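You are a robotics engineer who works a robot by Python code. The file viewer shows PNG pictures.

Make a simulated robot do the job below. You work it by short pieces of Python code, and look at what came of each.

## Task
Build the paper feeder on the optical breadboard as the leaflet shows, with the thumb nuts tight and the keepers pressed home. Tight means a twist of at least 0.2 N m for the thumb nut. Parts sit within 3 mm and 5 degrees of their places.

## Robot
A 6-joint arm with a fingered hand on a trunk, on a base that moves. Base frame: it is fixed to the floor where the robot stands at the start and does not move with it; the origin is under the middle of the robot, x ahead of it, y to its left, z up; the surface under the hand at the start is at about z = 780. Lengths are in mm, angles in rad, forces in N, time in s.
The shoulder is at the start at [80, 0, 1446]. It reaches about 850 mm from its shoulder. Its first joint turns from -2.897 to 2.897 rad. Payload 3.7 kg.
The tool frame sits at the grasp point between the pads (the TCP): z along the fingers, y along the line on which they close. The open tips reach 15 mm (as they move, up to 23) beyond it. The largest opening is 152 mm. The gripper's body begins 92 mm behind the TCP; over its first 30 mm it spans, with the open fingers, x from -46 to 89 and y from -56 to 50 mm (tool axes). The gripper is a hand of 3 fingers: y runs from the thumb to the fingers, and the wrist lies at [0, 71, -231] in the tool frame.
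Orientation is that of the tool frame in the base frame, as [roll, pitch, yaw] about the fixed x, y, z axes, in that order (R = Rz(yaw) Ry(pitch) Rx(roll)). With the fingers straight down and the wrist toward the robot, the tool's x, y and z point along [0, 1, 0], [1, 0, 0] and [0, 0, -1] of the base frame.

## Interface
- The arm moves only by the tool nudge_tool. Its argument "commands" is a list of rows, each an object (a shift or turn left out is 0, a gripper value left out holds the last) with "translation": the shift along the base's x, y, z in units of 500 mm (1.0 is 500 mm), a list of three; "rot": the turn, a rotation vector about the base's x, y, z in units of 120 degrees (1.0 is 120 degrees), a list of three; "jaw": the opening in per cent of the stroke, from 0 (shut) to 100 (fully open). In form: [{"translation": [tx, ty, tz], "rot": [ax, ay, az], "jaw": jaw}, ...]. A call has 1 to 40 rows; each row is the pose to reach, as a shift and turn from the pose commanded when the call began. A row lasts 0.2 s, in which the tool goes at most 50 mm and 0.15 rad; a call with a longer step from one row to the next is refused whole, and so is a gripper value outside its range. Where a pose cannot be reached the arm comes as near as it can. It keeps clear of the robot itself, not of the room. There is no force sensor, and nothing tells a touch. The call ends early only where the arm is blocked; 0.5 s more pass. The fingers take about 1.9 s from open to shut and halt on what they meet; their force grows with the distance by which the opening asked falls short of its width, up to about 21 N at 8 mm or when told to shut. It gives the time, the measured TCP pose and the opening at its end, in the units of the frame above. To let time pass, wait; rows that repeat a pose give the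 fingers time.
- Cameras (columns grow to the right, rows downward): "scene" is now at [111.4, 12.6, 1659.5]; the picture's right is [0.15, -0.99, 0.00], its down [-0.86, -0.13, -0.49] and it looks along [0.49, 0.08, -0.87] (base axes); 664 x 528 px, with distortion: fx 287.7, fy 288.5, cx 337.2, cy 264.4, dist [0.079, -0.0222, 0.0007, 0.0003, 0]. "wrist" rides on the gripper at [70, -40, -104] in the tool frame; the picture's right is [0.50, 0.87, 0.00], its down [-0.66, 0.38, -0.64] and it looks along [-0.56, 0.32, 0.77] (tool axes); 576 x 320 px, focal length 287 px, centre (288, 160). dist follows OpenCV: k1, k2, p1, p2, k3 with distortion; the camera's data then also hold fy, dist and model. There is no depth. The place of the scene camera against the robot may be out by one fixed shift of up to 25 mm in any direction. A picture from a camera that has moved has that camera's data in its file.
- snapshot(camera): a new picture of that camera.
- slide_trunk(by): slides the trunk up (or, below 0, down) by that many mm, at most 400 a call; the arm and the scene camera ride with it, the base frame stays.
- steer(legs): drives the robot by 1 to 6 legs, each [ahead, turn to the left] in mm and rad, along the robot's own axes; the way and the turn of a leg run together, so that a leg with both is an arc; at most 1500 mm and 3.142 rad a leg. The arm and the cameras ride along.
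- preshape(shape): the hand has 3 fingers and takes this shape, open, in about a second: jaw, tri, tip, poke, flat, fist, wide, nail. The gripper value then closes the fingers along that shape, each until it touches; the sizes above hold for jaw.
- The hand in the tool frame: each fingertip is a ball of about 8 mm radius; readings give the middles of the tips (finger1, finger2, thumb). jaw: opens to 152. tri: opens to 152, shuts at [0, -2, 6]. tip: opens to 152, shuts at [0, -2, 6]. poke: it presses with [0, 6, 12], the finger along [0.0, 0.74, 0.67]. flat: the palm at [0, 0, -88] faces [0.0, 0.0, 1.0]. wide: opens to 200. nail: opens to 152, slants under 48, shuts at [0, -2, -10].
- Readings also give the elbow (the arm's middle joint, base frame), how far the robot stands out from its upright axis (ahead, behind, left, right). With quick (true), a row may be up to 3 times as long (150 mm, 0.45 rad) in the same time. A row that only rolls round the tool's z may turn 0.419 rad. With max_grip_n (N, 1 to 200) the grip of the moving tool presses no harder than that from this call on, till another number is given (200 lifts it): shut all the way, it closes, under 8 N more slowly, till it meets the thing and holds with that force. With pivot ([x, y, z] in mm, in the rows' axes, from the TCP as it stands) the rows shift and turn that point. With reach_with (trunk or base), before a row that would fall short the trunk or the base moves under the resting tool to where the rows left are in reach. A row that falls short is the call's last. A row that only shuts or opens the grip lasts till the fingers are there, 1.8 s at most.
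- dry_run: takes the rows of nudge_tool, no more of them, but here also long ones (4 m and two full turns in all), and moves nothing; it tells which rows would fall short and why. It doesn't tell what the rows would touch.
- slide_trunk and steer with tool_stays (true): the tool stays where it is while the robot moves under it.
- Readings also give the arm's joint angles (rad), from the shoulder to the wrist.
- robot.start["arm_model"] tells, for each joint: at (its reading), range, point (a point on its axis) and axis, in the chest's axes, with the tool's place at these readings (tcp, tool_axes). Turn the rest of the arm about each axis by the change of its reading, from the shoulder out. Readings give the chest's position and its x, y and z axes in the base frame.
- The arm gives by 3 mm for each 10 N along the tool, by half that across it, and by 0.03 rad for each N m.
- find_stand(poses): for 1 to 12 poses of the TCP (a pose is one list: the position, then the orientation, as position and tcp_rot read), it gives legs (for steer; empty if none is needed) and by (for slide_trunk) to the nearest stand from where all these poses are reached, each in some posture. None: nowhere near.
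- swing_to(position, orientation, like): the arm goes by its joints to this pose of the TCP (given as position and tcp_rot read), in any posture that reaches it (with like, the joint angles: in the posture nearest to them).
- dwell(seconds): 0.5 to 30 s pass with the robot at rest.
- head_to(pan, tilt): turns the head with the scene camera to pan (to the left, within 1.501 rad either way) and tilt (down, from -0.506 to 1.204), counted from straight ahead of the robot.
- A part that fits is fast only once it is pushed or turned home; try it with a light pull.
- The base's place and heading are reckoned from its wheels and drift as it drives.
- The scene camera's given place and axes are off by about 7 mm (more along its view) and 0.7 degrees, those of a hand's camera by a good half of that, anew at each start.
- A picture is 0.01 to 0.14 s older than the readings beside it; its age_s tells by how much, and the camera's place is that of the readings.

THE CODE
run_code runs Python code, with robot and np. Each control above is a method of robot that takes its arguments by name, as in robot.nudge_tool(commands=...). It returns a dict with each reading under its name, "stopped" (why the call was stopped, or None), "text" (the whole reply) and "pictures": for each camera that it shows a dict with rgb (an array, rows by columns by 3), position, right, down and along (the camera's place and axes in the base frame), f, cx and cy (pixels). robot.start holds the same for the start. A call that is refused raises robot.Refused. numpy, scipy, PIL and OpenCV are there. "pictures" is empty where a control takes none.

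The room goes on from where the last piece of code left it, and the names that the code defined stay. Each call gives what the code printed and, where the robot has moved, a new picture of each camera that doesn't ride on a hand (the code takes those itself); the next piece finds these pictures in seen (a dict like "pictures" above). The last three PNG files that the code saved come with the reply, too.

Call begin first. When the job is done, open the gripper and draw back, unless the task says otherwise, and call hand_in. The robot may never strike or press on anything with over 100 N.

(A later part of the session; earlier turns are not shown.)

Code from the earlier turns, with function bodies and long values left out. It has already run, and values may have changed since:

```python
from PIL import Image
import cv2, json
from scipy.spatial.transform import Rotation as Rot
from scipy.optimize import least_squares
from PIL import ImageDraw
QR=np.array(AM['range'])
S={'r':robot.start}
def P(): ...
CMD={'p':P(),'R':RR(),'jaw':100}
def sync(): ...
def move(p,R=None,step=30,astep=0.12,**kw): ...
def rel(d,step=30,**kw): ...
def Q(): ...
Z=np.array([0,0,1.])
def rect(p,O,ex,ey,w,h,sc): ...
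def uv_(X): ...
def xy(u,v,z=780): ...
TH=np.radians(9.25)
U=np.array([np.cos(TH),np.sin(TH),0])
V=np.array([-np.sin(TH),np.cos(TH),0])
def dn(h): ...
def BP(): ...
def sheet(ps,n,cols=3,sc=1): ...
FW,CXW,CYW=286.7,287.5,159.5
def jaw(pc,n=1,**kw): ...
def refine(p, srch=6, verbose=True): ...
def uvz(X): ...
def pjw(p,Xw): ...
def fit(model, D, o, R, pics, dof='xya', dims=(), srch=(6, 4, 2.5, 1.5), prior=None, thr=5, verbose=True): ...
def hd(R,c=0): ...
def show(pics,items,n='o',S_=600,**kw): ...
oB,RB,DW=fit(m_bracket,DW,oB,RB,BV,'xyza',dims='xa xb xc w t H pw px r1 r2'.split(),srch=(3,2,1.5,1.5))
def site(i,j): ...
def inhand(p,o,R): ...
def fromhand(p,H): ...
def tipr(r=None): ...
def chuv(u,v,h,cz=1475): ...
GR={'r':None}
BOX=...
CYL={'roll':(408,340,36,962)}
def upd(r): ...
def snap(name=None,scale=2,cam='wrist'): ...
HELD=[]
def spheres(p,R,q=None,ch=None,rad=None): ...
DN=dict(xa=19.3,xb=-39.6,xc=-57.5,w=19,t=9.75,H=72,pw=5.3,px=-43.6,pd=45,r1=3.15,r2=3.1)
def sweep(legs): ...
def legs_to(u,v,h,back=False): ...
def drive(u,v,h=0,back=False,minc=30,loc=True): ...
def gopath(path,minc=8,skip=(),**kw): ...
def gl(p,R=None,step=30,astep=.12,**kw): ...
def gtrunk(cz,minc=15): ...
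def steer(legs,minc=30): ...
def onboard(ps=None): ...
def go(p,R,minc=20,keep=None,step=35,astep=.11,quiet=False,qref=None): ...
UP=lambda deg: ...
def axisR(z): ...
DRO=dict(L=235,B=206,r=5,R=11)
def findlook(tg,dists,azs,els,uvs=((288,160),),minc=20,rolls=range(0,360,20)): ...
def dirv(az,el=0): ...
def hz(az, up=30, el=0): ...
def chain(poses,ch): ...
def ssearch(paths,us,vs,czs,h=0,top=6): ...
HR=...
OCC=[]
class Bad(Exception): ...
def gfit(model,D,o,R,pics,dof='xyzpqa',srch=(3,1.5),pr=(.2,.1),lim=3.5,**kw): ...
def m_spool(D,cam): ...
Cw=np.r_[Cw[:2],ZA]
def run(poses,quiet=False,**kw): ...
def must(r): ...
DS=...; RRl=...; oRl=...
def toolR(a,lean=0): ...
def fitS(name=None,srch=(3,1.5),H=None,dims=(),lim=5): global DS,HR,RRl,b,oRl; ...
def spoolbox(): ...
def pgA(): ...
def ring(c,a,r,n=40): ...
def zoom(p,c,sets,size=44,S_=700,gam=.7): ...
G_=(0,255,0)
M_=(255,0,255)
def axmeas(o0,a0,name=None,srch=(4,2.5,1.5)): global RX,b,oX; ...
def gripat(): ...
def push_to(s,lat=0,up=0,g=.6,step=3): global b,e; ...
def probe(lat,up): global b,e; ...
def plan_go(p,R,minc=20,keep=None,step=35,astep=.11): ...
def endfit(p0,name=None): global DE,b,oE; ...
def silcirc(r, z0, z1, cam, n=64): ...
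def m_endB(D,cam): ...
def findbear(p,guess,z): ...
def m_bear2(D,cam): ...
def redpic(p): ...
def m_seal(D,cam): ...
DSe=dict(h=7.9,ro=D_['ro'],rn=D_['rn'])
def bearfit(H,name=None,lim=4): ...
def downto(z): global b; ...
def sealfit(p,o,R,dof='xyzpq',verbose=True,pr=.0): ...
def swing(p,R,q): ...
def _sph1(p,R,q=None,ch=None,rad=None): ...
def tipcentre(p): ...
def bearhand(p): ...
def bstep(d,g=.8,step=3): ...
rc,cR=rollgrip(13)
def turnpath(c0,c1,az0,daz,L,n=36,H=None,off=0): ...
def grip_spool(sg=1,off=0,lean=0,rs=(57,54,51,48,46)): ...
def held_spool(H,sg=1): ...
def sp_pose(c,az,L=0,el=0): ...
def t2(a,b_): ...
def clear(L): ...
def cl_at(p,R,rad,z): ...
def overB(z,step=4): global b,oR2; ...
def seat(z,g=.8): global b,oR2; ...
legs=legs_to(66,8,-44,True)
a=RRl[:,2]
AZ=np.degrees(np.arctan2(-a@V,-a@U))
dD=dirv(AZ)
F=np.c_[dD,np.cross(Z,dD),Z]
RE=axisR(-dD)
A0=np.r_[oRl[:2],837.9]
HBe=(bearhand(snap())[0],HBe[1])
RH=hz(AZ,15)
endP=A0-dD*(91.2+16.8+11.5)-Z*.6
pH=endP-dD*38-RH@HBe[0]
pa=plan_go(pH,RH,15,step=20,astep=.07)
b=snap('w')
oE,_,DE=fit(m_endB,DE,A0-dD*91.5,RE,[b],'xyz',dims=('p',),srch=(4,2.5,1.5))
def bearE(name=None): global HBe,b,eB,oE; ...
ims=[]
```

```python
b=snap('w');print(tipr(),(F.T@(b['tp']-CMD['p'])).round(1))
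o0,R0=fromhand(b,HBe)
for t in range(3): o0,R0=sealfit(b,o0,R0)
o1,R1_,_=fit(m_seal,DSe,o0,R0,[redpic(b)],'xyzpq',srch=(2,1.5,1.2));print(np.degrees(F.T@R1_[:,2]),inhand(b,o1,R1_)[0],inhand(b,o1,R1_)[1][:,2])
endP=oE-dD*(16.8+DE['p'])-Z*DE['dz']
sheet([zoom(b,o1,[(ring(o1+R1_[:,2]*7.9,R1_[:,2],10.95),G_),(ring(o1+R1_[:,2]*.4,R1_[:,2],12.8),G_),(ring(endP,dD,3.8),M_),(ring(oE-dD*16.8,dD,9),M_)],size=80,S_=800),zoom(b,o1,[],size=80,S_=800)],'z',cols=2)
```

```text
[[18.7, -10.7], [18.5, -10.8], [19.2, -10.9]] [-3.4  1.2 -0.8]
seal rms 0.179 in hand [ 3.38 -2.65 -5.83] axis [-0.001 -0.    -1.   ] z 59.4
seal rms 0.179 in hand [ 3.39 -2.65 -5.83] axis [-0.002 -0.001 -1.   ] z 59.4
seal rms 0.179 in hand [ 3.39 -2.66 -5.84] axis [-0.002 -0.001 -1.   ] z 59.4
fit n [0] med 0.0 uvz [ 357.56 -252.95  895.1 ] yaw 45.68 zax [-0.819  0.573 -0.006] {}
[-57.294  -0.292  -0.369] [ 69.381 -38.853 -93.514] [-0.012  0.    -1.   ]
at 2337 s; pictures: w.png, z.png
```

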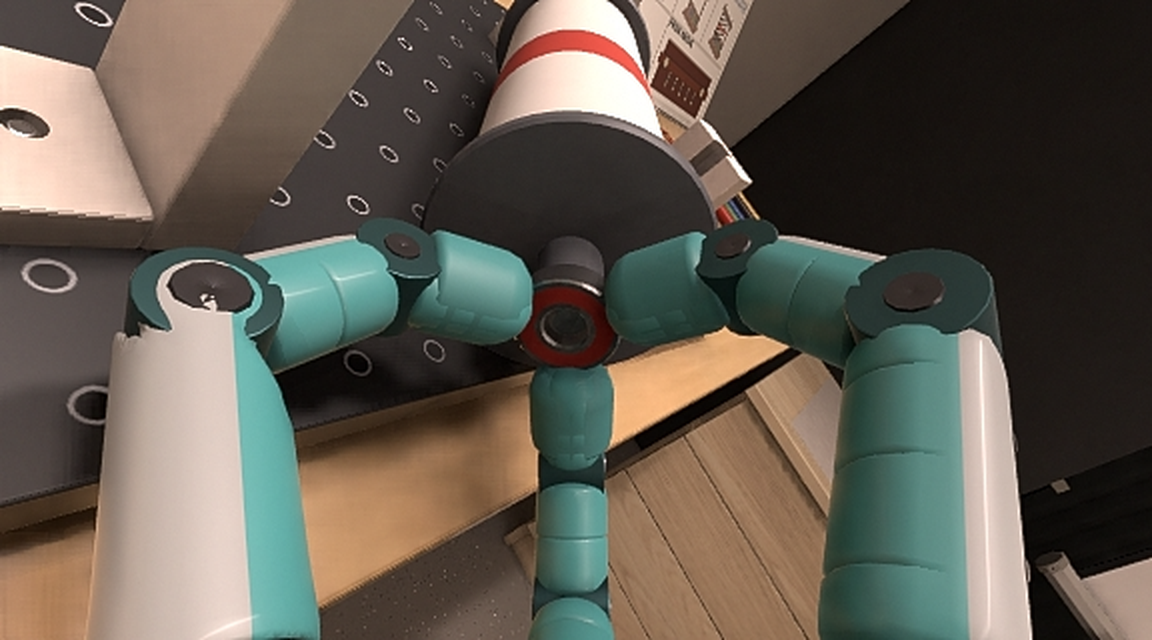

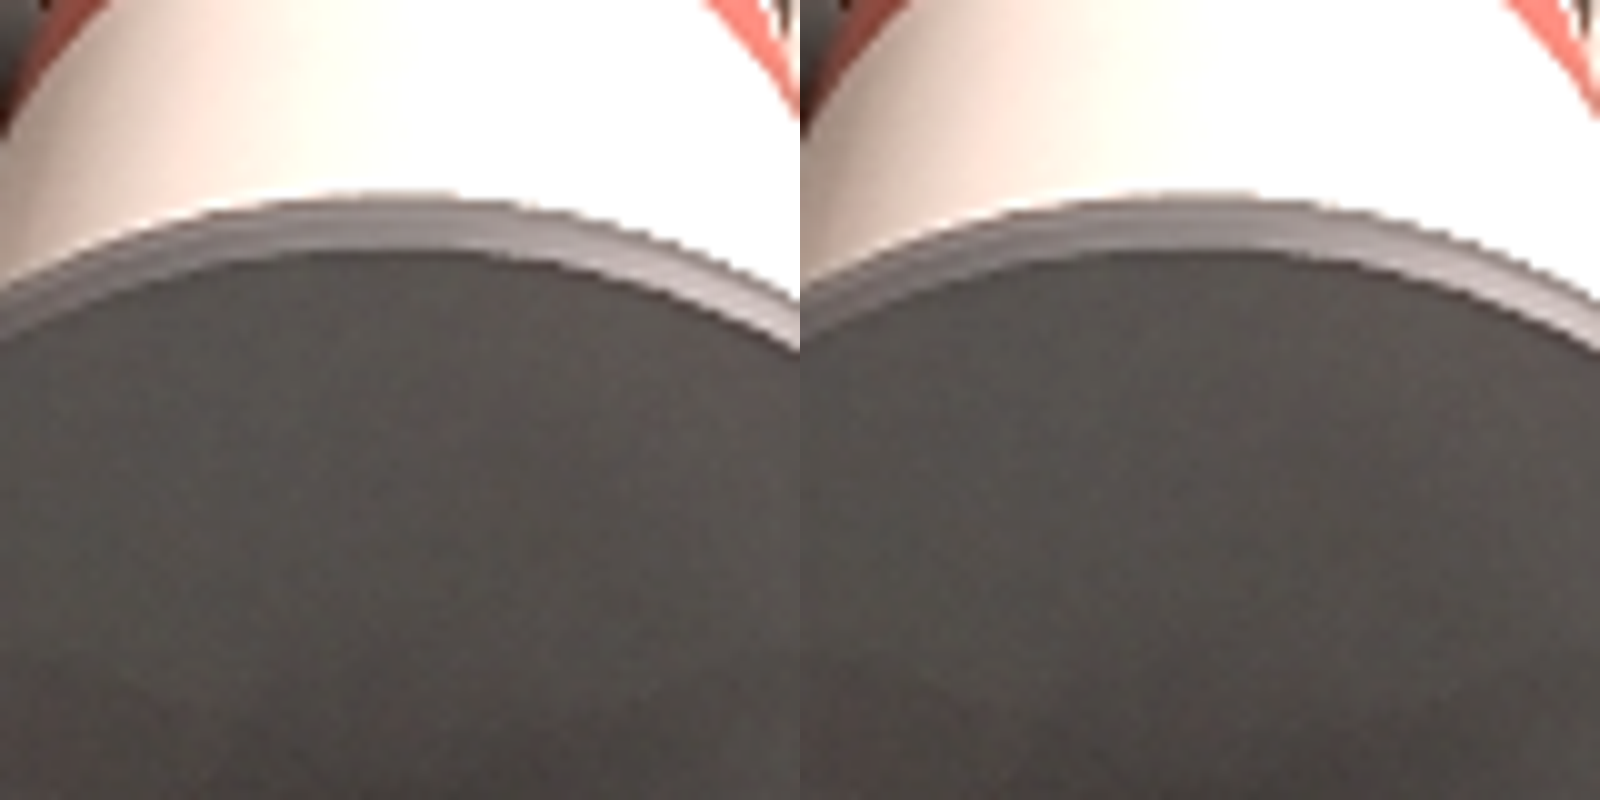

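```python
def seal3(p,o,R,verbose=True):
    a=p['rgb'].astype('f4');c=pjw(p,np.array([o+R[:,2]*7.9]))[0];n=36;u0,v0=int(c[0])-n,int(c[1])-n;A=a[v0:v0+2*n,u0:u0+2*n];k=4
    A=cv2.resize(A,None,fx=k,fy=k,interpolation=cv2.INTER_CUBIC);g=A[...,0]-1.15*A[...,1]
    core=(A[...,0]>2*A[...,1]+4);lv=np.median(g[core]);m=((g>.5*lv)&cv2.dilate(core.astype('u1'),np.ones((9,9))).astype(bool)).astype('u1')
    nl,lab,st,_=cv2.connectedComponentsWithStats(m);m=np.isin(lab,[i for i in range(1,nl) if st[i,4]>600]).astype('u1')
    fing=cv2.dilate((A[...,1]>A[...,0]*1.15+2).astype('u1'),np.ones((13,13)))>0
    pts=np.vstack([c_[:,0] for c_ in cv2.findContours(m,cv2.RETR_LIST,cv2.CHAIN_APPROX_NONE)[0]]);pts=pts[~fing[pts[:,1],pts[:,0]]];uv=(pts+.5)/k-.5+[u0,v0]
    d=np.outer((uv[:,0]-CXW)/FW,p['right'])+np.outer((uv[:,1]-CYW)/FW,p['down'])+p['along'];C=p['position']
    def un(x): return o+R[:,2]*7.9+x[:3],Rot.from_rotvec(R[:,:2]@x[3:5]/12).as_matrix()@R
    def f(x):
        t,R2=un(x);nn=R2[:,2];X=C+d*(((t-C)@nn)/(d@nn))[:,None];r=np.linalg.norm(X-t,axis=1);return np.abs(r-9.15)-(1.8+x[5])
    r=least_squares(f,np.zeros(6),loss='soft_l1',f_scale=.2);t,R2=un(r.x);o2=t-R2[:,2]*7.9
    if verbose: print('seal3 n',len(uv),'med',round(float(np.median(np.abs(r.fun))),3),'w',round(r.x[5],2),'in hand',inhand(p,o2,R2)[0].round(2),'axis',inhand(p,o2,R2)[1][:,2].round(3),'F',np.degrees(F.T@R2[:,2]).round(1))
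    return o2,R2
o1,R1_=seal3(b,*fromhand(b,(np.array([0,-.6,-1.5]),HBe[1])))
print('front vs axle end',F.T@(o1-endP))
sheet([zoom(b,o1,[(ring(o1+R1_[:,2]*7.9,R1_[:,2],10.95),G_),(ring(o1+R1_[:,2]*.4,R1_[:,2],12.8),G_),(ring(endP,dD,3.8),M_),(ring(oE-dD*16.8,dD,9),M_)],size=80,S_=800),zoom(b,o1,[],size=80,S_=800)],'z',cols=2)
```

```text
seal3 n 638 med 0.087 w 0.22 in hand [-0.42  0.48 -1.17] axis [ 0.01  -0.188 -0.982] F [-56.3  10.5  -1.9]
front vs axle end [ 5.687 -0.732  0.338]
at 2337 s; pictures: z.png
```

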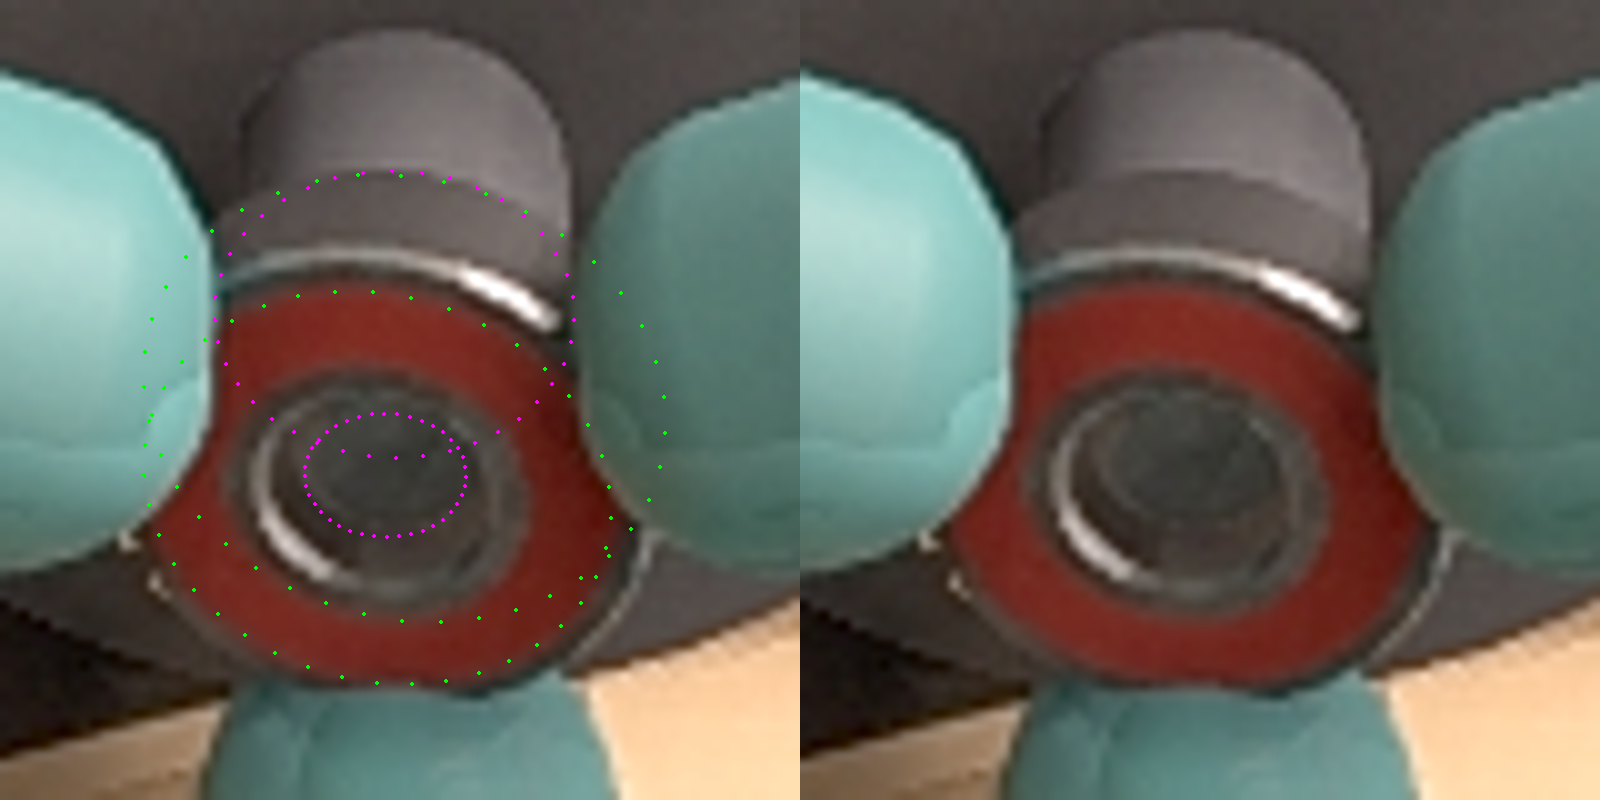

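```python
HBe=inhand(b,o1,R1_)
rel(-dD*2.3,1,quiet=True)
def bear3(name=None):
    global b,oE,HBe,eB,o1,R1_
    b=snap(name);o1,R1_=seal3(b,*fromhand(b,HBe),verbose=False);H=inhand(b,o1,R1_)
    if np.linalg.norm(H[0]-HBe[0])>3.5 or tipcentre(b)[1]<16.5: raise Bad('bearing moved in hand %s'%H[0])
    HBe=H;OCC[:]=[(o1,R1_,[('cyl',(0,0,0),14,-.5,8.5,2)])]
    try: oE,_=gfit(m_endB,DE,oE,RE,[b],'xyz',srch=(3,1.5),pr=(.05,.05),lim=5)
    finally: OCC.clear()
    endP=oE-dD*(16.8+DE['p'])-Z*DE['dz'];eB=F.T@(o1+R1_[:,2]*2-endP)+[2,0,0]
    print('vs axle end',eB.round(2),'tilt',np.degrees(F.T@R1_[:,2])[1:].round(1),'in hand',H[0].round(1),'r',round(tipcentre(b)[1],1),'lag',(F.T@(b['tp']-CMD['p'])).round(1));return eB
bear3()
for g in(.6,.9):
    dR=Rot.from_rotvec(g*np.cross(R1_[:,2],-dD)).as_matrix();c=o1+R1_[:,2]*2-(b['tp']-CMD['p'])
    path=[]
    for t in np.linspace(0,1,7)[1:]:
        dRt=Rot.from_rotvec(t*Rot.from_matrix(dR).as_rotvec()).as_matrix();path.append((c+dRt@(CMD['p']-c),dRt@CMD['R']))
    must(gopath(path,2,skip=('sp5','sp6','axle'),quiet=True));bear3()
sheet([zoom(b,o1,[],size=80,S_=700)],'z',cols=1)
```

```text
vs axle end [ 6.02 -0.69 -0.05] tilt [10.1 -1.2] in hand [-0.7  0.4 -0.5] r 18.8 lag [-1.4  1.  -0.8]
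vs axle end [ 7.66 -0.88 -0.34] tilt [5.5 0.6] in hand [-1.1  0.5  0.7] r 18.6 lag [-0.8  0.7 -0.7]
vs axle end [ 7.92 -0.56 -0.1 ] tilt [-1.2 -0.7] in hand [-0.6 -0.1  0.7] r 18.3 lag [-0.4 -1.2 -0.1]
at 2342 s; pictures: scene, z.png
```

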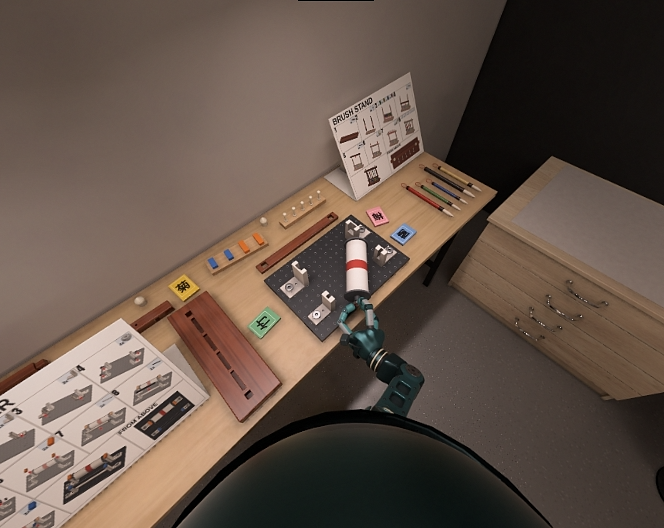

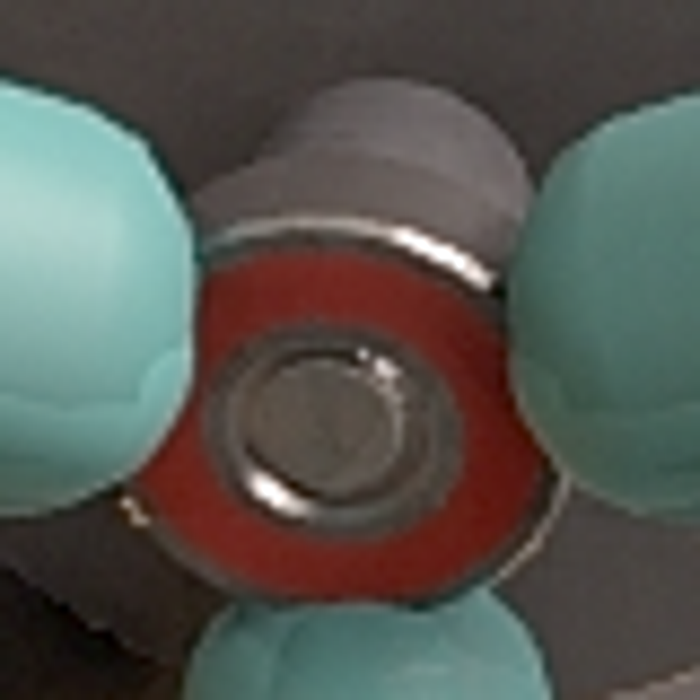

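```python
try:
    for k in range(3):
        move(CMD['p']+dD*1.9-.3*(F[:,1]*eB[1]+Z*eB[2]),None,1,quiet=True);bear3()
except Bad as e: print(e)
print(tipr());sheet([zoom(b,o1,[],size=80,S_=600)],'o',cols=1)
HELD.clear();rel(-dD*1.0,1,quiet=True)
jaw(20,4);print(tipr());jaw(23,2)
rel(-dD*14,3,quiet=True);rel(-dD*20,6,quiet=True)
b=snap('w');o1,R1_=seal3(b,o1,axisR(-dD));oE,_=gfit(m_endB,DE,oE,RE,[b],'xyz',srch=(3,1.5),pr=(.05,.05),lim=5);print(F.T@(o1-oE),F.T@(oE-A0))
sheet([zoom(b,o1,[],size=70,S_=700)],'z',cols=1)
```

```text
vs axle end [ 9.13 -0.32 -0.43] tilt [-1.2 -1.2] in hand [-0.7  0.   0.7] r 18.5 lag [ 0.  -0.4 -1.2]
vs axle end [10.89  0.12  0.01] tilt [-0.  -0.3] in hand [-0.6  0.1  0.3] r 18.6 lag [ 0.5 -0.4 -1.4]
vs axle end [12.22 -0.05 -0.36] tilt [0.1 0.3] in hand [-0.7 -0.1  0.1] r 19.0 lag [-2.3 -1.  -0.5]
[[18.7, -11.5], [18.1, -9.9], [20.1, -10.5]]
[[23.2, -10.4], [23.4, -10.1], [22.9, -9.7]]
seal3 n 704 med 0.071 w 0.22 in hand [-1.6   5.61 32.91] axis [ 0.037 -0.168 -0.985] F [-57.3  -1.1  -0.4]
[-17.968   0.563  -0.176] [-91.838  -0.082  -0.061]
at 2350 s; pictures: scene, o.png, w.png, z.png
```

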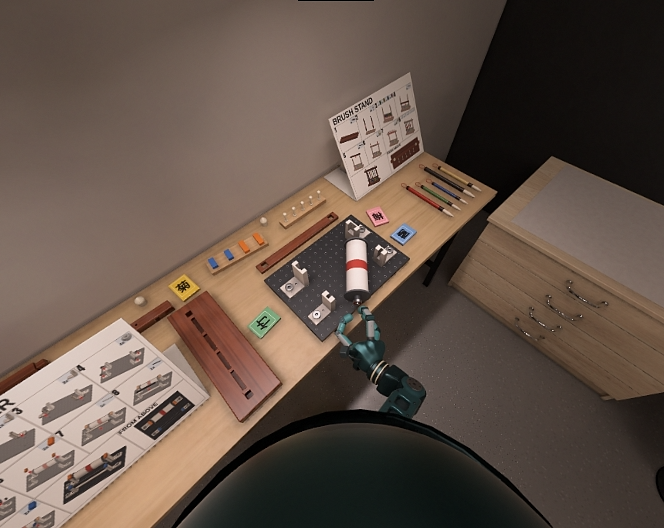

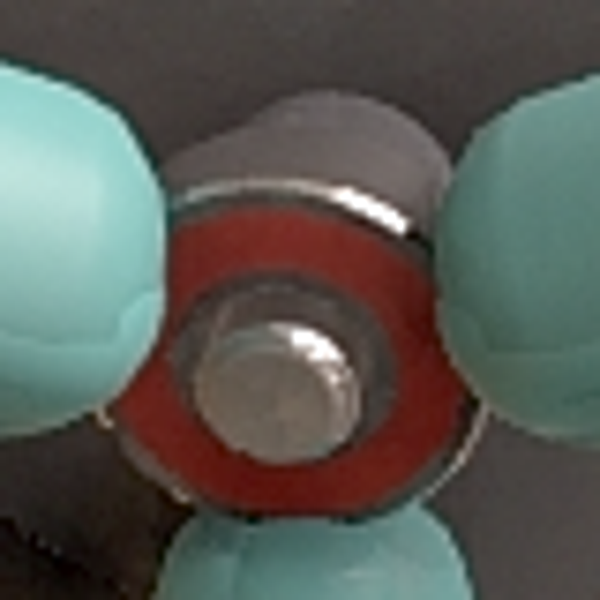

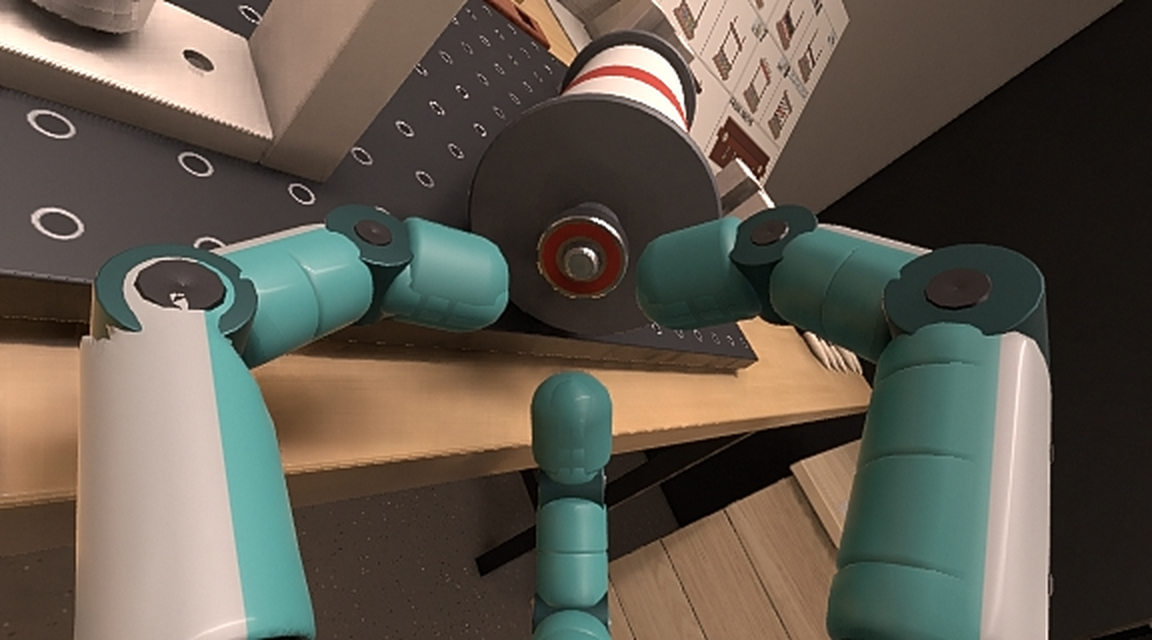

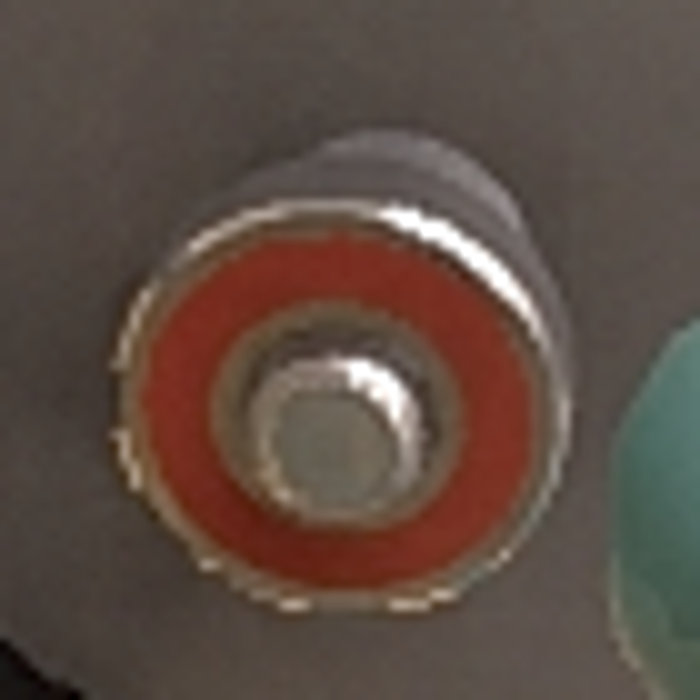

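```python
must(gl(CMD['p']-dD*35,None,15,minc=0,skip=('axle',)))
spoolbox();CYL['axle']=(*uv_(oRl-dD*112),16,852)
must(go(oRl+Z*135-dD*30,toolR(-dD,-10),20))
r=upd(robot.preshape(shape='jaw'));CMD['jaw']=100;sync();GR['z']=6;GR['r']=None
jaw(100,1,max_grip_n=200)
EV=[]
for tg,azs in((A0-dD*112,(AZ+90,AZ-90,AZ+110,AZ-110)),(A0+dD*110,(AZ+90,AZ-90,AZ+100))):
    if findlook(tg,(215,240),azs,(65,75,85),uvs=((288,110),(288,160)),minc=18): EV.append(refine(snap()))
sheet([zoom(p,t,[],size=110,S_=800) for p,t in zip(EV,(A0-dD*108,A0+dD*108))],'z',cols=2);sheet([p['rgb'] for p in EV],'o',cols=2,sc=1.4)
```

```text
t2351 uvz [ 339.3 -313.6  838.6] h -123.5 w 33.8 m 0.41 cz 1390  
t2356 uvz [ 443.7 -417.   970.9] h -134.6 w 33.8 m 0.04 cz 1390  
t2358 uvz [ 370.7 -348.8  916.5] h -131.3 w 150.4 m 0.15 cz 1392  
(215, np.float64(45.4664394709454), 85, 240, (288, 110), 45)
rings 23 corr [ 0.6  -0.16 -0.5 ] [-0.2  0.5  1.3]
t2362 uvz [ 525.  -522.5  916.1] h 141.2 w 150.4 m 0.28 cz 1392  
(215, np.float64(-134.5335605290546), 65, 140, (288, 110), 20)
rings 66 corr [ 1.97 -0.5  -0.67] [ 1.4  1.9 -1.2]
at 2362 s; pictures: scene, z.png, o.png
```

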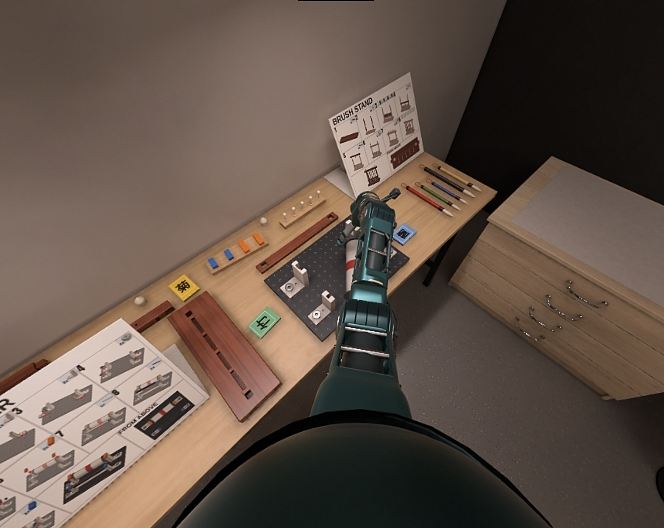

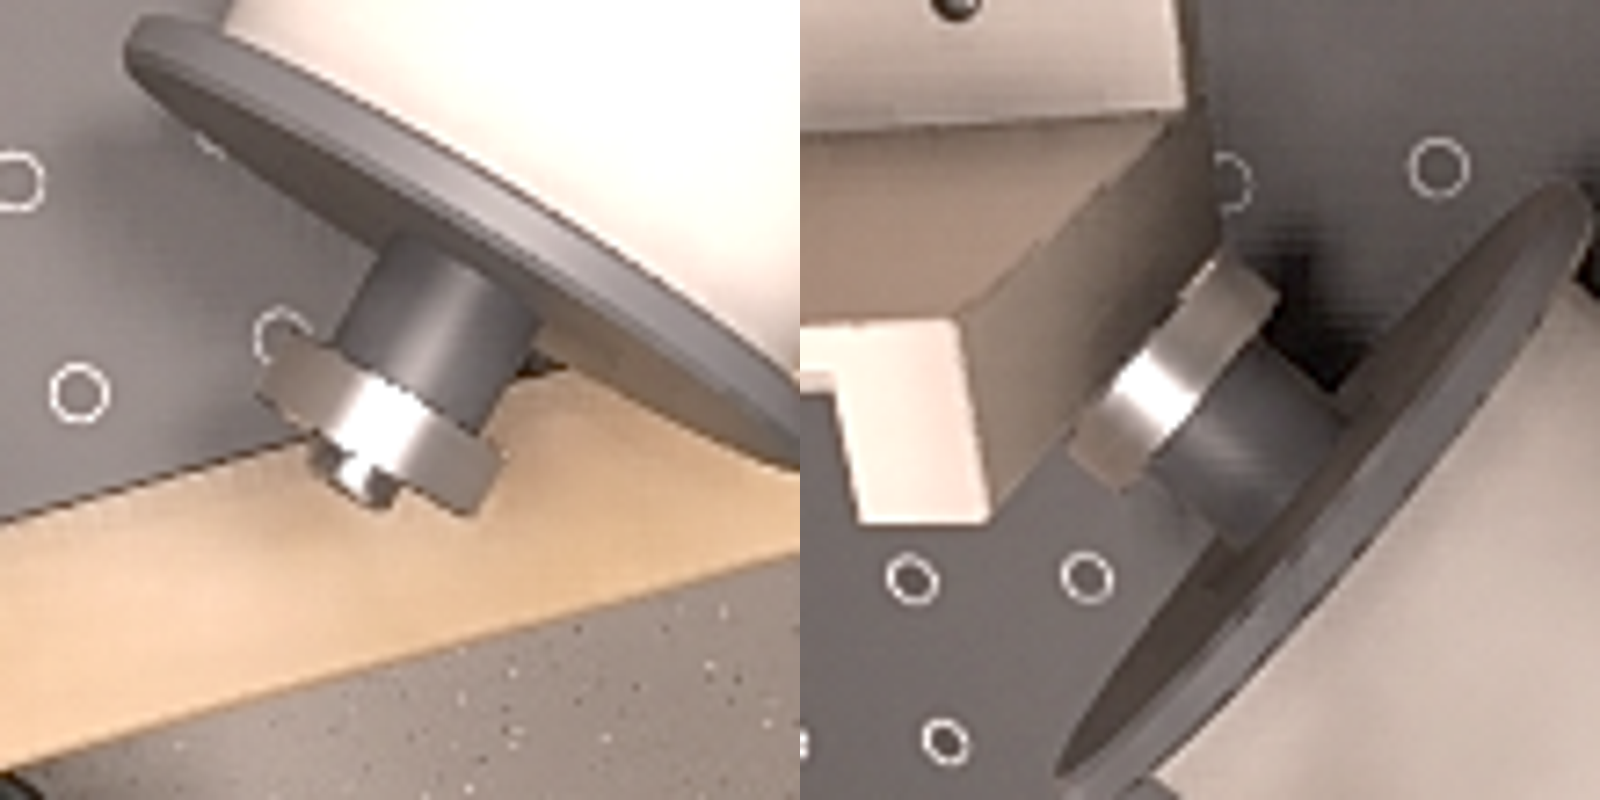

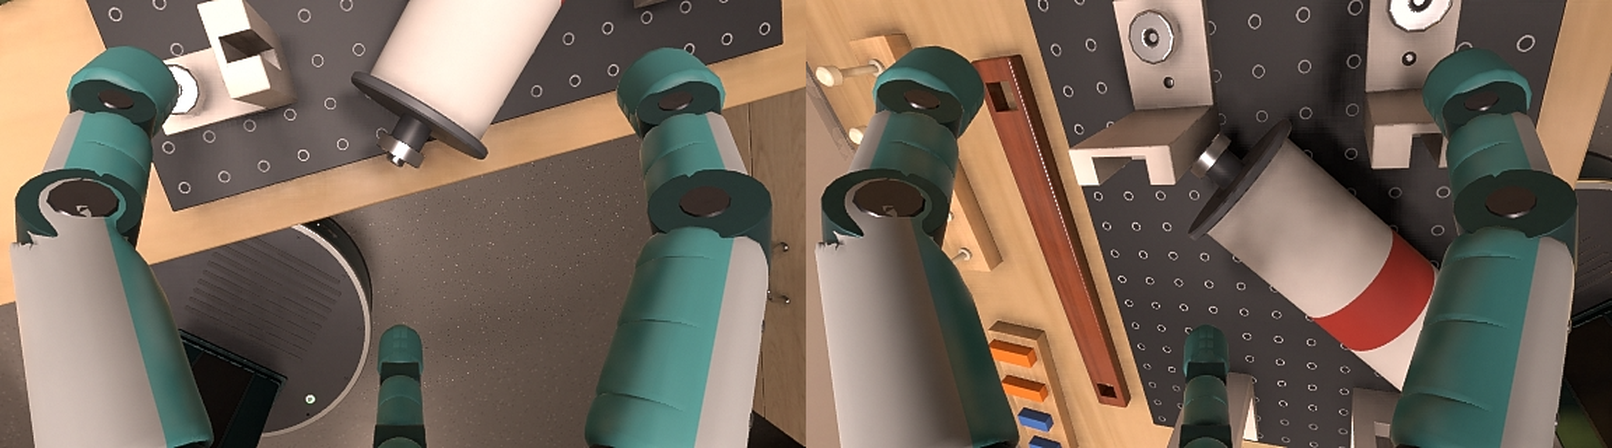

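```python
oRl,RRl,DS=fit(m_spool,DS,oRl,RRl,[EV[1]],'xyzpqa',dims=('gb',),srch=(3,1.5),prior=np.array([.05]*3+[.1]*3))
A0=np.r_[oRl[:2],837.5];print(F.T@(A0-Cw))
def endview(p,c,ax,s0,s1,sc=20,w=18):
    n=p['position']-(c+ax*(s0+s1)/2);n-=ax*(n@ax);n/=np.linalg.norm(n);ey=np.cross(n,ax)
    im=rect(p,c+ax*s0-ey*w,ax,ey,s1-s0,2*w,sc);im=Image.fromarray((np.clip((im/255.)**.8*1.1,0,1)*255).astype('u1'));d=ImageDraw.Draw(im)
    for s in range(int(s0),int(s1)+1):
        x=(s-s0)*sc;d.line([x,0,x,14 if s%5 else 30],fill=(0,255,0));d.line([x,w*sc-3,x,w*sc+3],fill=(0,255,0))
        if s%5==0: d.text((x+2,30),str(s),fill=(255,255,0));d.line([x,(w+5)*sc-4,x,(w+5)*sc+4],fill=(255,0,255));d.line([x,(w+13)*sc-6,x,(w+13)*sc+6],fill=(255,0,255));d.line([x,(w-13)*sc-6,x,(w-13)*sc+6],fill=(255,0,255))
    print('camera along',round((p['position']-c)@ax,1));return np.array(im)
sheet([endview(EV[0],A0,-dD,86,126),endview(EV[1],A0,dD,86,126)],'z',cols=2)
```

```text
fit n [196] med 0.12 uvz [ 467.39 -439.48  837.87] yaw 45.56 zax [-0.817  0.576  0.002] {'gb': 0.99}
[-115.308   -0.866   -0.9  ]
camera along 113.0
camera along 113.8
at 2362 s; pictures: z.png
```

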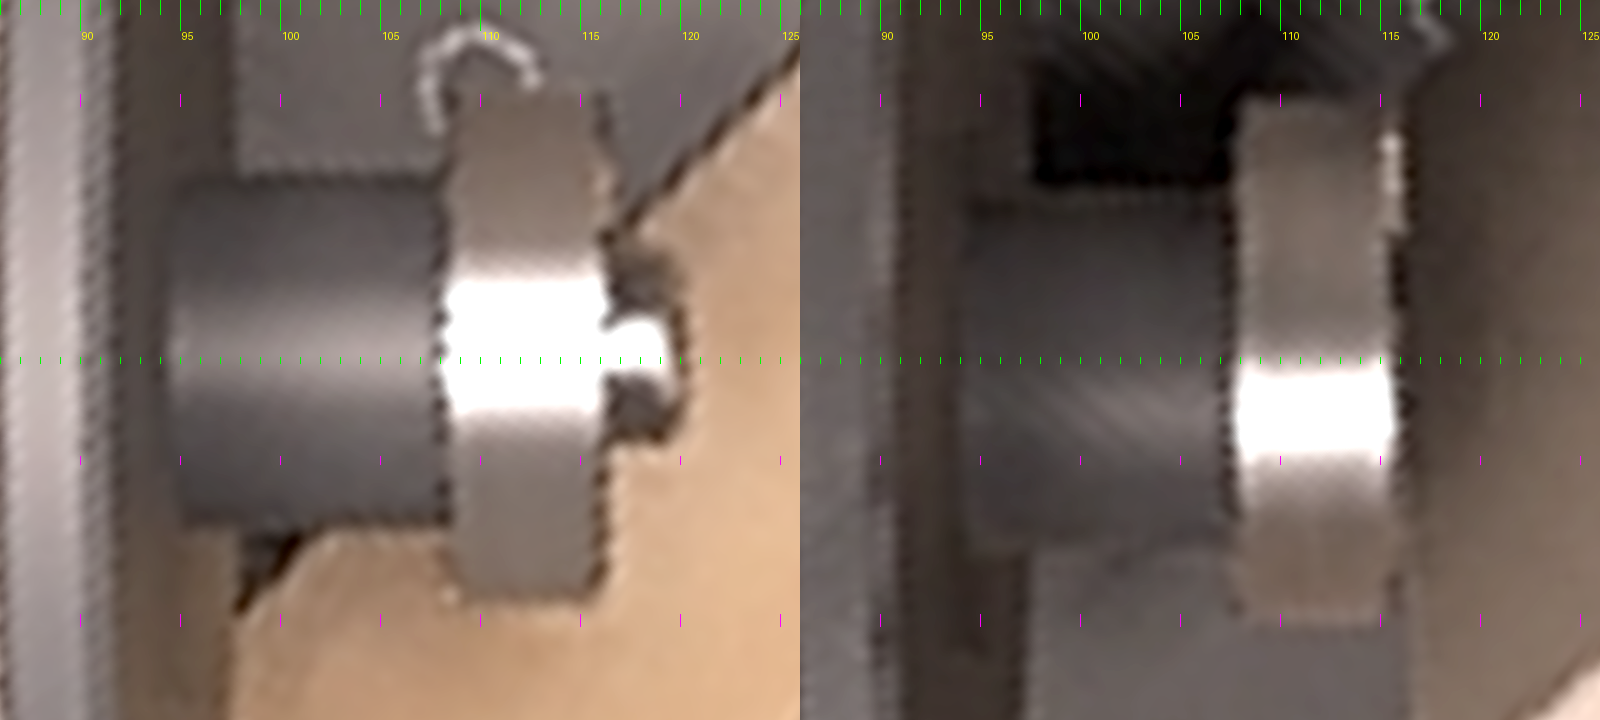

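```python
import inspect
s=snap('s0',2,'scene');b=snap('w0',2)
print(BOX)
```

```text
{'plank': (375, 745, -80, 56, 808), 'board': (384, 664, -617, -213, 799), 'wR': (550, 602, -540, -518, 883), 'pins': (796, 812, -588, -412, 837), 'knob1': (836, 862, -370, -344, 820), 'knob2': (840, 872, 68, 100, 825), 'strut': (560, 668, 160, 415, 930), 'barA': (770, 799, 20, 432, 811), 'barB': (708, 736, 240, 590, 804), 'barC': (845, 872, 330, 635, 803), 'barD': (691, 726, -577, -225, 796), 'wL': (547, 598, -312, -292, 883), 'nL': (428, 467, -313, -293, 870), 'nR': (431, 470, -540, -518, 870), 'pinblock': (784, 825, -601, -400, 799), 'tray': (771, 850, -318, -112, 795), 'keepers': (776, 850, -309, -125, 812), 'tiles': (445, 640, -735, -640, 790), 'rack': (405, 672, 553, 752, 808), 'dowel': (852, 865, 627, 673, 796), 'leafbase': (700, 897, -1110, -685, 785), 'leafstrut': (860, 897, -1040, -745, 1040)}
at 2362 s; pictures: s0.png, w0.png
```

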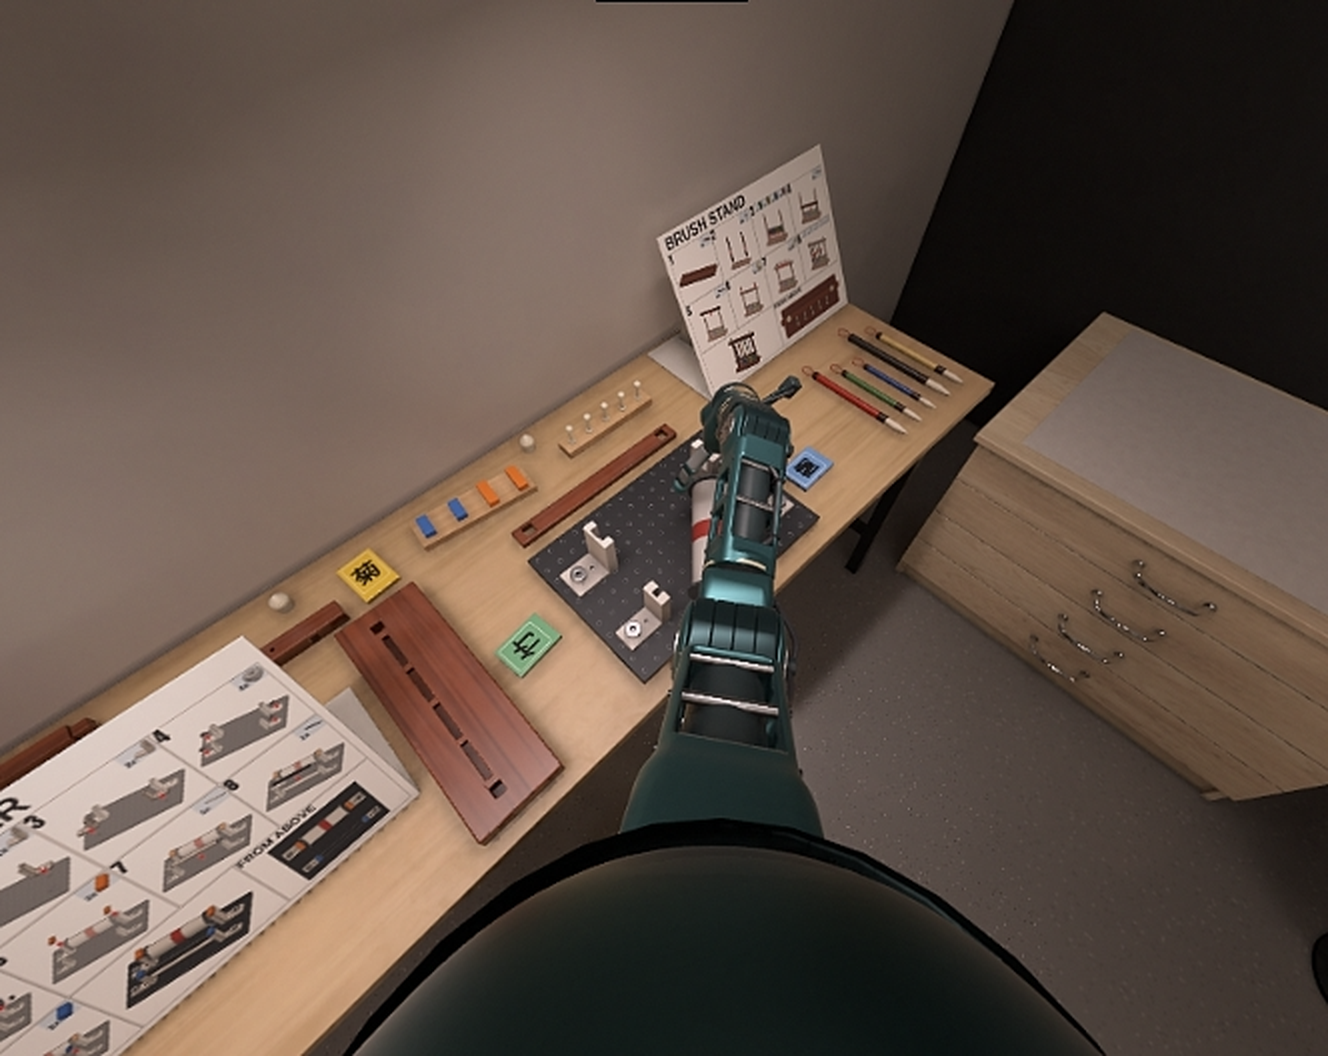

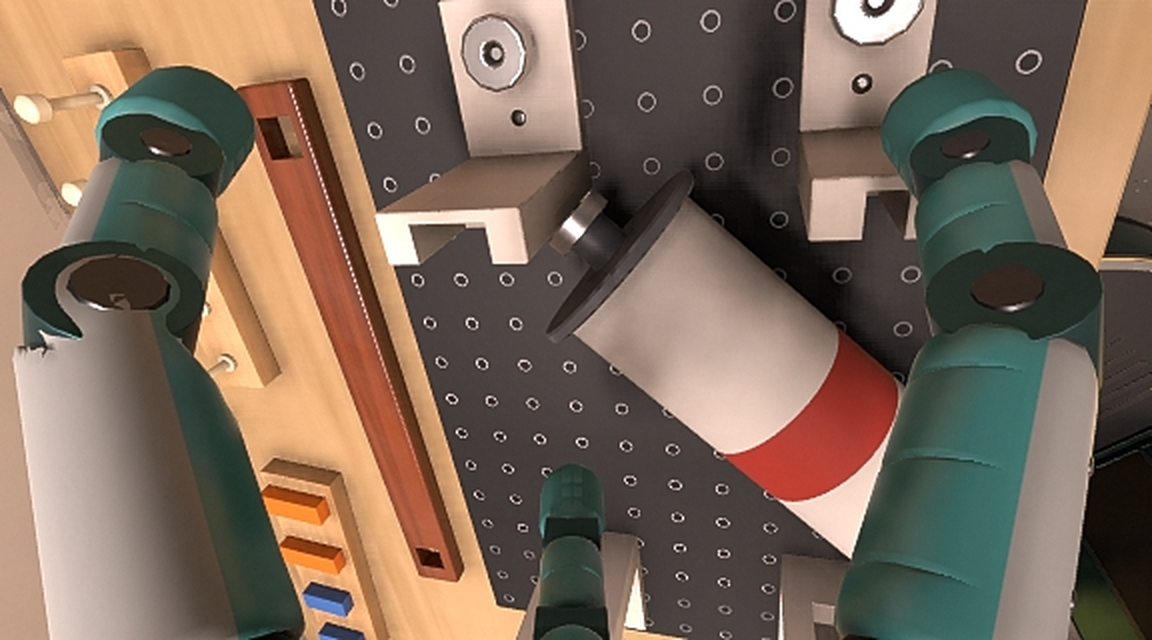

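```python
for k in ['wL','wR','nL','nR']:
    print(k, k in globals())
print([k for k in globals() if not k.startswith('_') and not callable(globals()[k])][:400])
print(DW,DN,DRO)
Rg=toolR(RRl[:,2],0);pg=oRl-Rg[:,0]*3-Rg@cR
print(uvz(pg),hd(Rg[:,[1,0,2]]) if 0 else '',np.degrees(np.arctan2(-Rg[:,1]@V,-Rg[:,1]@U)))
oL,RL=site(7,14);oR,RRr=site(7,1);print(uvz(oL),uvz(oR))
```

```text
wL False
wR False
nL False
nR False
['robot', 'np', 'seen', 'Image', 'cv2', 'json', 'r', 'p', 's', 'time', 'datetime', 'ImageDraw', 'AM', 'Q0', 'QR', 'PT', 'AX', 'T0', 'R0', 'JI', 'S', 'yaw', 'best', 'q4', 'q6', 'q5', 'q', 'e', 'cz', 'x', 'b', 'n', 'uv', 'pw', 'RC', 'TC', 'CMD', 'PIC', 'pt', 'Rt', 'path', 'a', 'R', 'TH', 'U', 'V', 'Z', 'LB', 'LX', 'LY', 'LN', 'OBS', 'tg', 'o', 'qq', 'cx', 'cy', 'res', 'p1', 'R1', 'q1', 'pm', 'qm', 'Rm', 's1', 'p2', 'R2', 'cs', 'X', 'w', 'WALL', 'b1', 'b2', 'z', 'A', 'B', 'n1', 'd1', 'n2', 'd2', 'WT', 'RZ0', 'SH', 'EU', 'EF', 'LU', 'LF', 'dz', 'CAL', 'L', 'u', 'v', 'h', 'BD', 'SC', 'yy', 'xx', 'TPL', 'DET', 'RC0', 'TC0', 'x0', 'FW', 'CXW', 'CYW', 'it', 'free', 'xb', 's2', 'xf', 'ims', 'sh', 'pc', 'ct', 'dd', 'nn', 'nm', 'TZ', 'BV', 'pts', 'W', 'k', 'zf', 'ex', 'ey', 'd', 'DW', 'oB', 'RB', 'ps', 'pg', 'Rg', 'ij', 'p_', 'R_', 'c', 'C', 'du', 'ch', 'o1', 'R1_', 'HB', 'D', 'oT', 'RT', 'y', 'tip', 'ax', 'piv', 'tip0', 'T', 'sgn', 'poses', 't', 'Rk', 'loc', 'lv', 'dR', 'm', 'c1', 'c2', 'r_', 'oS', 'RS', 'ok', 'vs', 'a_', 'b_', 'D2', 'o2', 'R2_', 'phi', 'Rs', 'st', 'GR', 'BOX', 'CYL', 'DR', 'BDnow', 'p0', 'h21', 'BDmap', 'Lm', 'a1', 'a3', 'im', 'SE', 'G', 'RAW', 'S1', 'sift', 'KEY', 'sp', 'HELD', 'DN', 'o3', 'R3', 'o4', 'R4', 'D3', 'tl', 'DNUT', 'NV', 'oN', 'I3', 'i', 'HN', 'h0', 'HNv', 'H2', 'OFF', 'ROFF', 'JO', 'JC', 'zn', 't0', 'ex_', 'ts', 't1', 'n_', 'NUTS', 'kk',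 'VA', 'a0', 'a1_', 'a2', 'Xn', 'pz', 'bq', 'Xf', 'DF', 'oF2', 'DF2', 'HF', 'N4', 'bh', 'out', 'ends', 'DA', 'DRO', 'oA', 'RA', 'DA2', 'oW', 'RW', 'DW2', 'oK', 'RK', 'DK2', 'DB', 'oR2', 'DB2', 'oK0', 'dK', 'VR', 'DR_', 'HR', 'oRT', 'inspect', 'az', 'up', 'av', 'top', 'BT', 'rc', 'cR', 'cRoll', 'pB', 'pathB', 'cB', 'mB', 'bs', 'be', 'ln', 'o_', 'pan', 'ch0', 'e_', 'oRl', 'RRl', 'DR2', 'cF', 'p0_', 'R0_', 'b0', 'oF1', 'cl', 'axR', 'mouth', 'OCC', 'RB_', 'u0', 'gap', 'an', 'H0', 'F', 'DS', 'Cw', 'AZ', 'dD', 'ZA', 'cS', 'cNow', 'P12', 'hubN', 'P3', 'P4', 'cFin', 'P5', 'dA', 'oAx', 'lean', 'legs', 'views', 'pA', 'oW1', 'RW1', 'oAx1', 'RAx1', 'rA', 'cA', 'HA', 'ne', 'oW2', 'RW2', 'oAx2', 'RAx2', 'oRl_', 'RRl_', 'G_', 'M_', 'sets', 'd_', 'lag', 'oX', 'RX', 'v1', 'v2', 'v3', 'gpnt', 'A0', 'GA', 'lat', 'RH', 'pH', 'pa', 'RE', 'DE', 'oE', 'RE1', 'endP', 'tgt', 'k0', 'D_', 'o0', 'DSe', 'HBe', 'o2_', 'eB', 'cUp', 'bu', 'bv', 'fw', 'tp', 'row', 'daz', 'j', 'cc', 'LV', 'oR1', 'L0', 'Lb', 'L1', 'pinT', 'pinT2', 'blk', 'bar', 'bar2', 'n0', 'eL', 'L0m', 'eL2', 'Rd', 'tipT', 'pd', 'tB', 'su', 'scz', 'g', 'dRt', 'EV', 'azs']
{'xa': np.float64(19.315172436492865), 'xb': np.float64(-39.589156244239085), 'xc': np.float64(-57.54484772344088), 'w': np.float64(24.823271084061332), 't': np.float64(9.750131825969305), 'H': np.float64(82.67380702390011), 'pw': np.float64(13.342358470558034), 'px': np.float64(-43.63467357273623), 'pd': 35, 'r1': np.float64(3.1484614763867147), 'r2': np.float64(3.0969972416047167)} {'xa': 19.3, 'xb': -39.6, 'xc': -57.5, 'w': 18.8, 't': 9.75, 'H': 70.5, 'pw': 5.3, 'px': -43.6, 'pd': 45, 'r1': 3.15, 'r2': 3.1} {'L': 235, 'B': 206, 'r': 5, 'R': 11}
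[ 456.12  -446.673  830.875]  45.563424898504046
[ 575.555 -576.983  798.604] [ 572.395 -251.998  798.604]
at 2362 s; pictures: none, as the robot has not moved
```

```python
oWR,RWR=site(7,14);oWL,RWL=site(7,1);oNR,RNR=site(2,14);oNL,RNL=site(2,1)
aV=(oWL-oWR)/np.linalg.norm(oWL-oWR);azV=np.degrees(np.arctan2(aV@V,aV@U));cP=(oWL+oWR)/2;print(azV,uvz(cP))
Rg=toolR(RRl[:,2],0);offg=-3;pg=oRl+Rg[:,0]*offg-Rg@cR
Hg=(Rg.T@(oRl-pg),Rg.T@RRl);HRs=HR;HR=Hg
pathS=[(pg+Z*45,Rg),(pg,Rg),(pg+Z*100,Rg),sp_pose(cP+Z*110,azV),sp_pose(cP+Z*59,azV)]
HR=HRs
for p_,R_ in pathS: print(uvz(p_).round(0),np.degrees(np.arctan2(R_[:,1]@V,R_[:,1]@U)).round(0))
for r_ in ssearch([pathS],[71,95,120,145,170],[12,-12,-40,-70,-100],[1380,1400,1420,1440],h=-45,top=14): print(r_)
```

```text
90.55705100628538 [ 573.975 -414.491  798.604]
[ 456. -447.  876.] -134.0
[ 456. -447.  831.] -134.0
[ 456. -447.  931.] -134.0
[ 561. -412.  902.] -179.0
[ 561. -412.  851.] -179.0
(0.23, 71, -70, 1440, [0.23])
(0.22, 71, -100, 1440, [0.22])
(0.18, 71, -70, 1420, [0.18])
(0.18, 95, -70, 1440, [0.18])
(0.17, 71, -100, 1420, [0.17])
(0.17, 95, -100, 1440, [0.17])
(0.16, 71, -40, 1400, [0.16])
(0.15, 95, -40, 1420, [0.15])
(0.15, 120, -40, 1440, [0.15])
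(0.14, 71, -12, 1380, [0.14])
(0.14, 95, -12, 1400, [0.14])
(0.13, 71, -70, 1400, [0.13])
(0.13, 95, -70, 1420, [0.13])
(0.13, 120, -70, 1440, [0.13])
at 2362 s; pictures: none, as the robot has not moved
```

```python
print(QR.round(2).T)
rs=ssearch([pathS],[20,45,71,95,120,160,200],[40,12,-12,-40,-70,-100,-140],[1360,1380,1400,1420,1440,1460,1480],h=-45,top=12)
for r_ in rs:
    print(r_)
for u,v,cz in[(71,-12,1380),(95,-12,1400),(71,-70,1440),rs[0][1:4]]:
    c=chain(pathS,chuv(u,v,-45,cz));print(u,v,cz);print(np.array(c[1]).round(2))
print(uv_(BP()),np.degrees(BP()[2]-TH),Q().round(2))
```

```text
[[-2.86 -1.15  0.    0.33 -2.86 -2.01 -3.  ]
 [ 2.86  2.16  0.    2.57  2.86  0.96  3.  ]]
(0.33, 71, -140, 1480, [0.33])
(0.32, 20, -140, 1440, [0.32])
(0.32, 45, -140, 1460, [0.32])
(0.28, 20, -100, 1420, [0.28])
(0.28, 45, -100, 1440, [0.28])
(0.28, 71, -100, 1460, [0.28])
(0.28, 95, -140, 1480, [0.28])
(0.27, 20, -140, 1420, [0.27])
(0.27, 45, -140, 1440, [0.27])
(0.27, 71, -140, 1460, [0.27])
(0.27, 95, -100, 1480, [0.27])
(0.23, 20, -100, 1400, [0.23])
71 -12 1380
[[ 0.21  0.72  0.    0.84  0.68 -1.7   1.39]
 [ 0.21  0.81  0.    0.47  0.68 -1.49  1.22]
 [ 0.21  0.71  0.    1.06  0.72 -1.87  1.54]
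 [-0.03  0.66  0.    1.05  0.5  -1.21  2.32]
 [-0.03  0.68  0.    0.81  0.55 -1.02  2.2 ]]
95 -12 1400
[[ 0.25  0.67  0.    0.85  0.68 -1.7   1.34]
 [ 0.25  0.77  0.    0.47  0.67 -1.48  1.16]
 [ 0.25  0.65  0.    1.09  0.71 -1.87  1.49]
 [ 0.01  0.59  0.    1.1   0.52 -1.21  2.27]
 [ 0.01  0.62  0.    0.86  0.57 -1.02  2.15]]
71 -70 1440
[[ 0.14  0.55  0.    0.93  0.69 -1.59  1.39]
 [ 0.14  0.64  0.    0.56  0.7  -1.39  1.22]
 [ 0.14  0.52  0.    1.18  0.71 -1.77  1.54]
 [-0.12  0.52  0.    1.08  0.48 -1.07  2.35]
 [-0.12  0.57  0.    0.78  0.56 -0.86  2.2 ]]
71 -140 1480
[[ 0.04  0.37  0.    1.08  0.7  -1.51  1.45]
 [ 0.04  0.44  0.    0.76  0.72 -1.33  1.3 ]
 [ 0.04  0.34  0.    1.33  0.7  -1.68  1.6 ]
 [-0.25  0.39  0.    1.14  0.42 -0.95  2.45]
 [-0.25  0.45  0.    0.83  0.52 -0.73  2.3 ]]
[67.783 15.525] -44.973361226315355 [ 0.15  0.62  0.    1.    0.35 -0.64  2.72]
at 2362 s; pictures: none, as the robot has not moved
```

```python
assert gtrunk(1480)
drive(71,-140,-45)
print(uvz(P()))
```

```text
t2364 uvz [ 524.9 -521.6 1002.3] h 141.2 w 150.4 m 0.28 cz 1478  
{}  loc: inl 130 / 369 vspan -925.0 217.0 shift [ 1.9 -4.4] turn -0.33
base [  77. -139.] -45.7
[ 525.202 -685.739 1003.7  ]
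at 2369 s; pictures: scene
```

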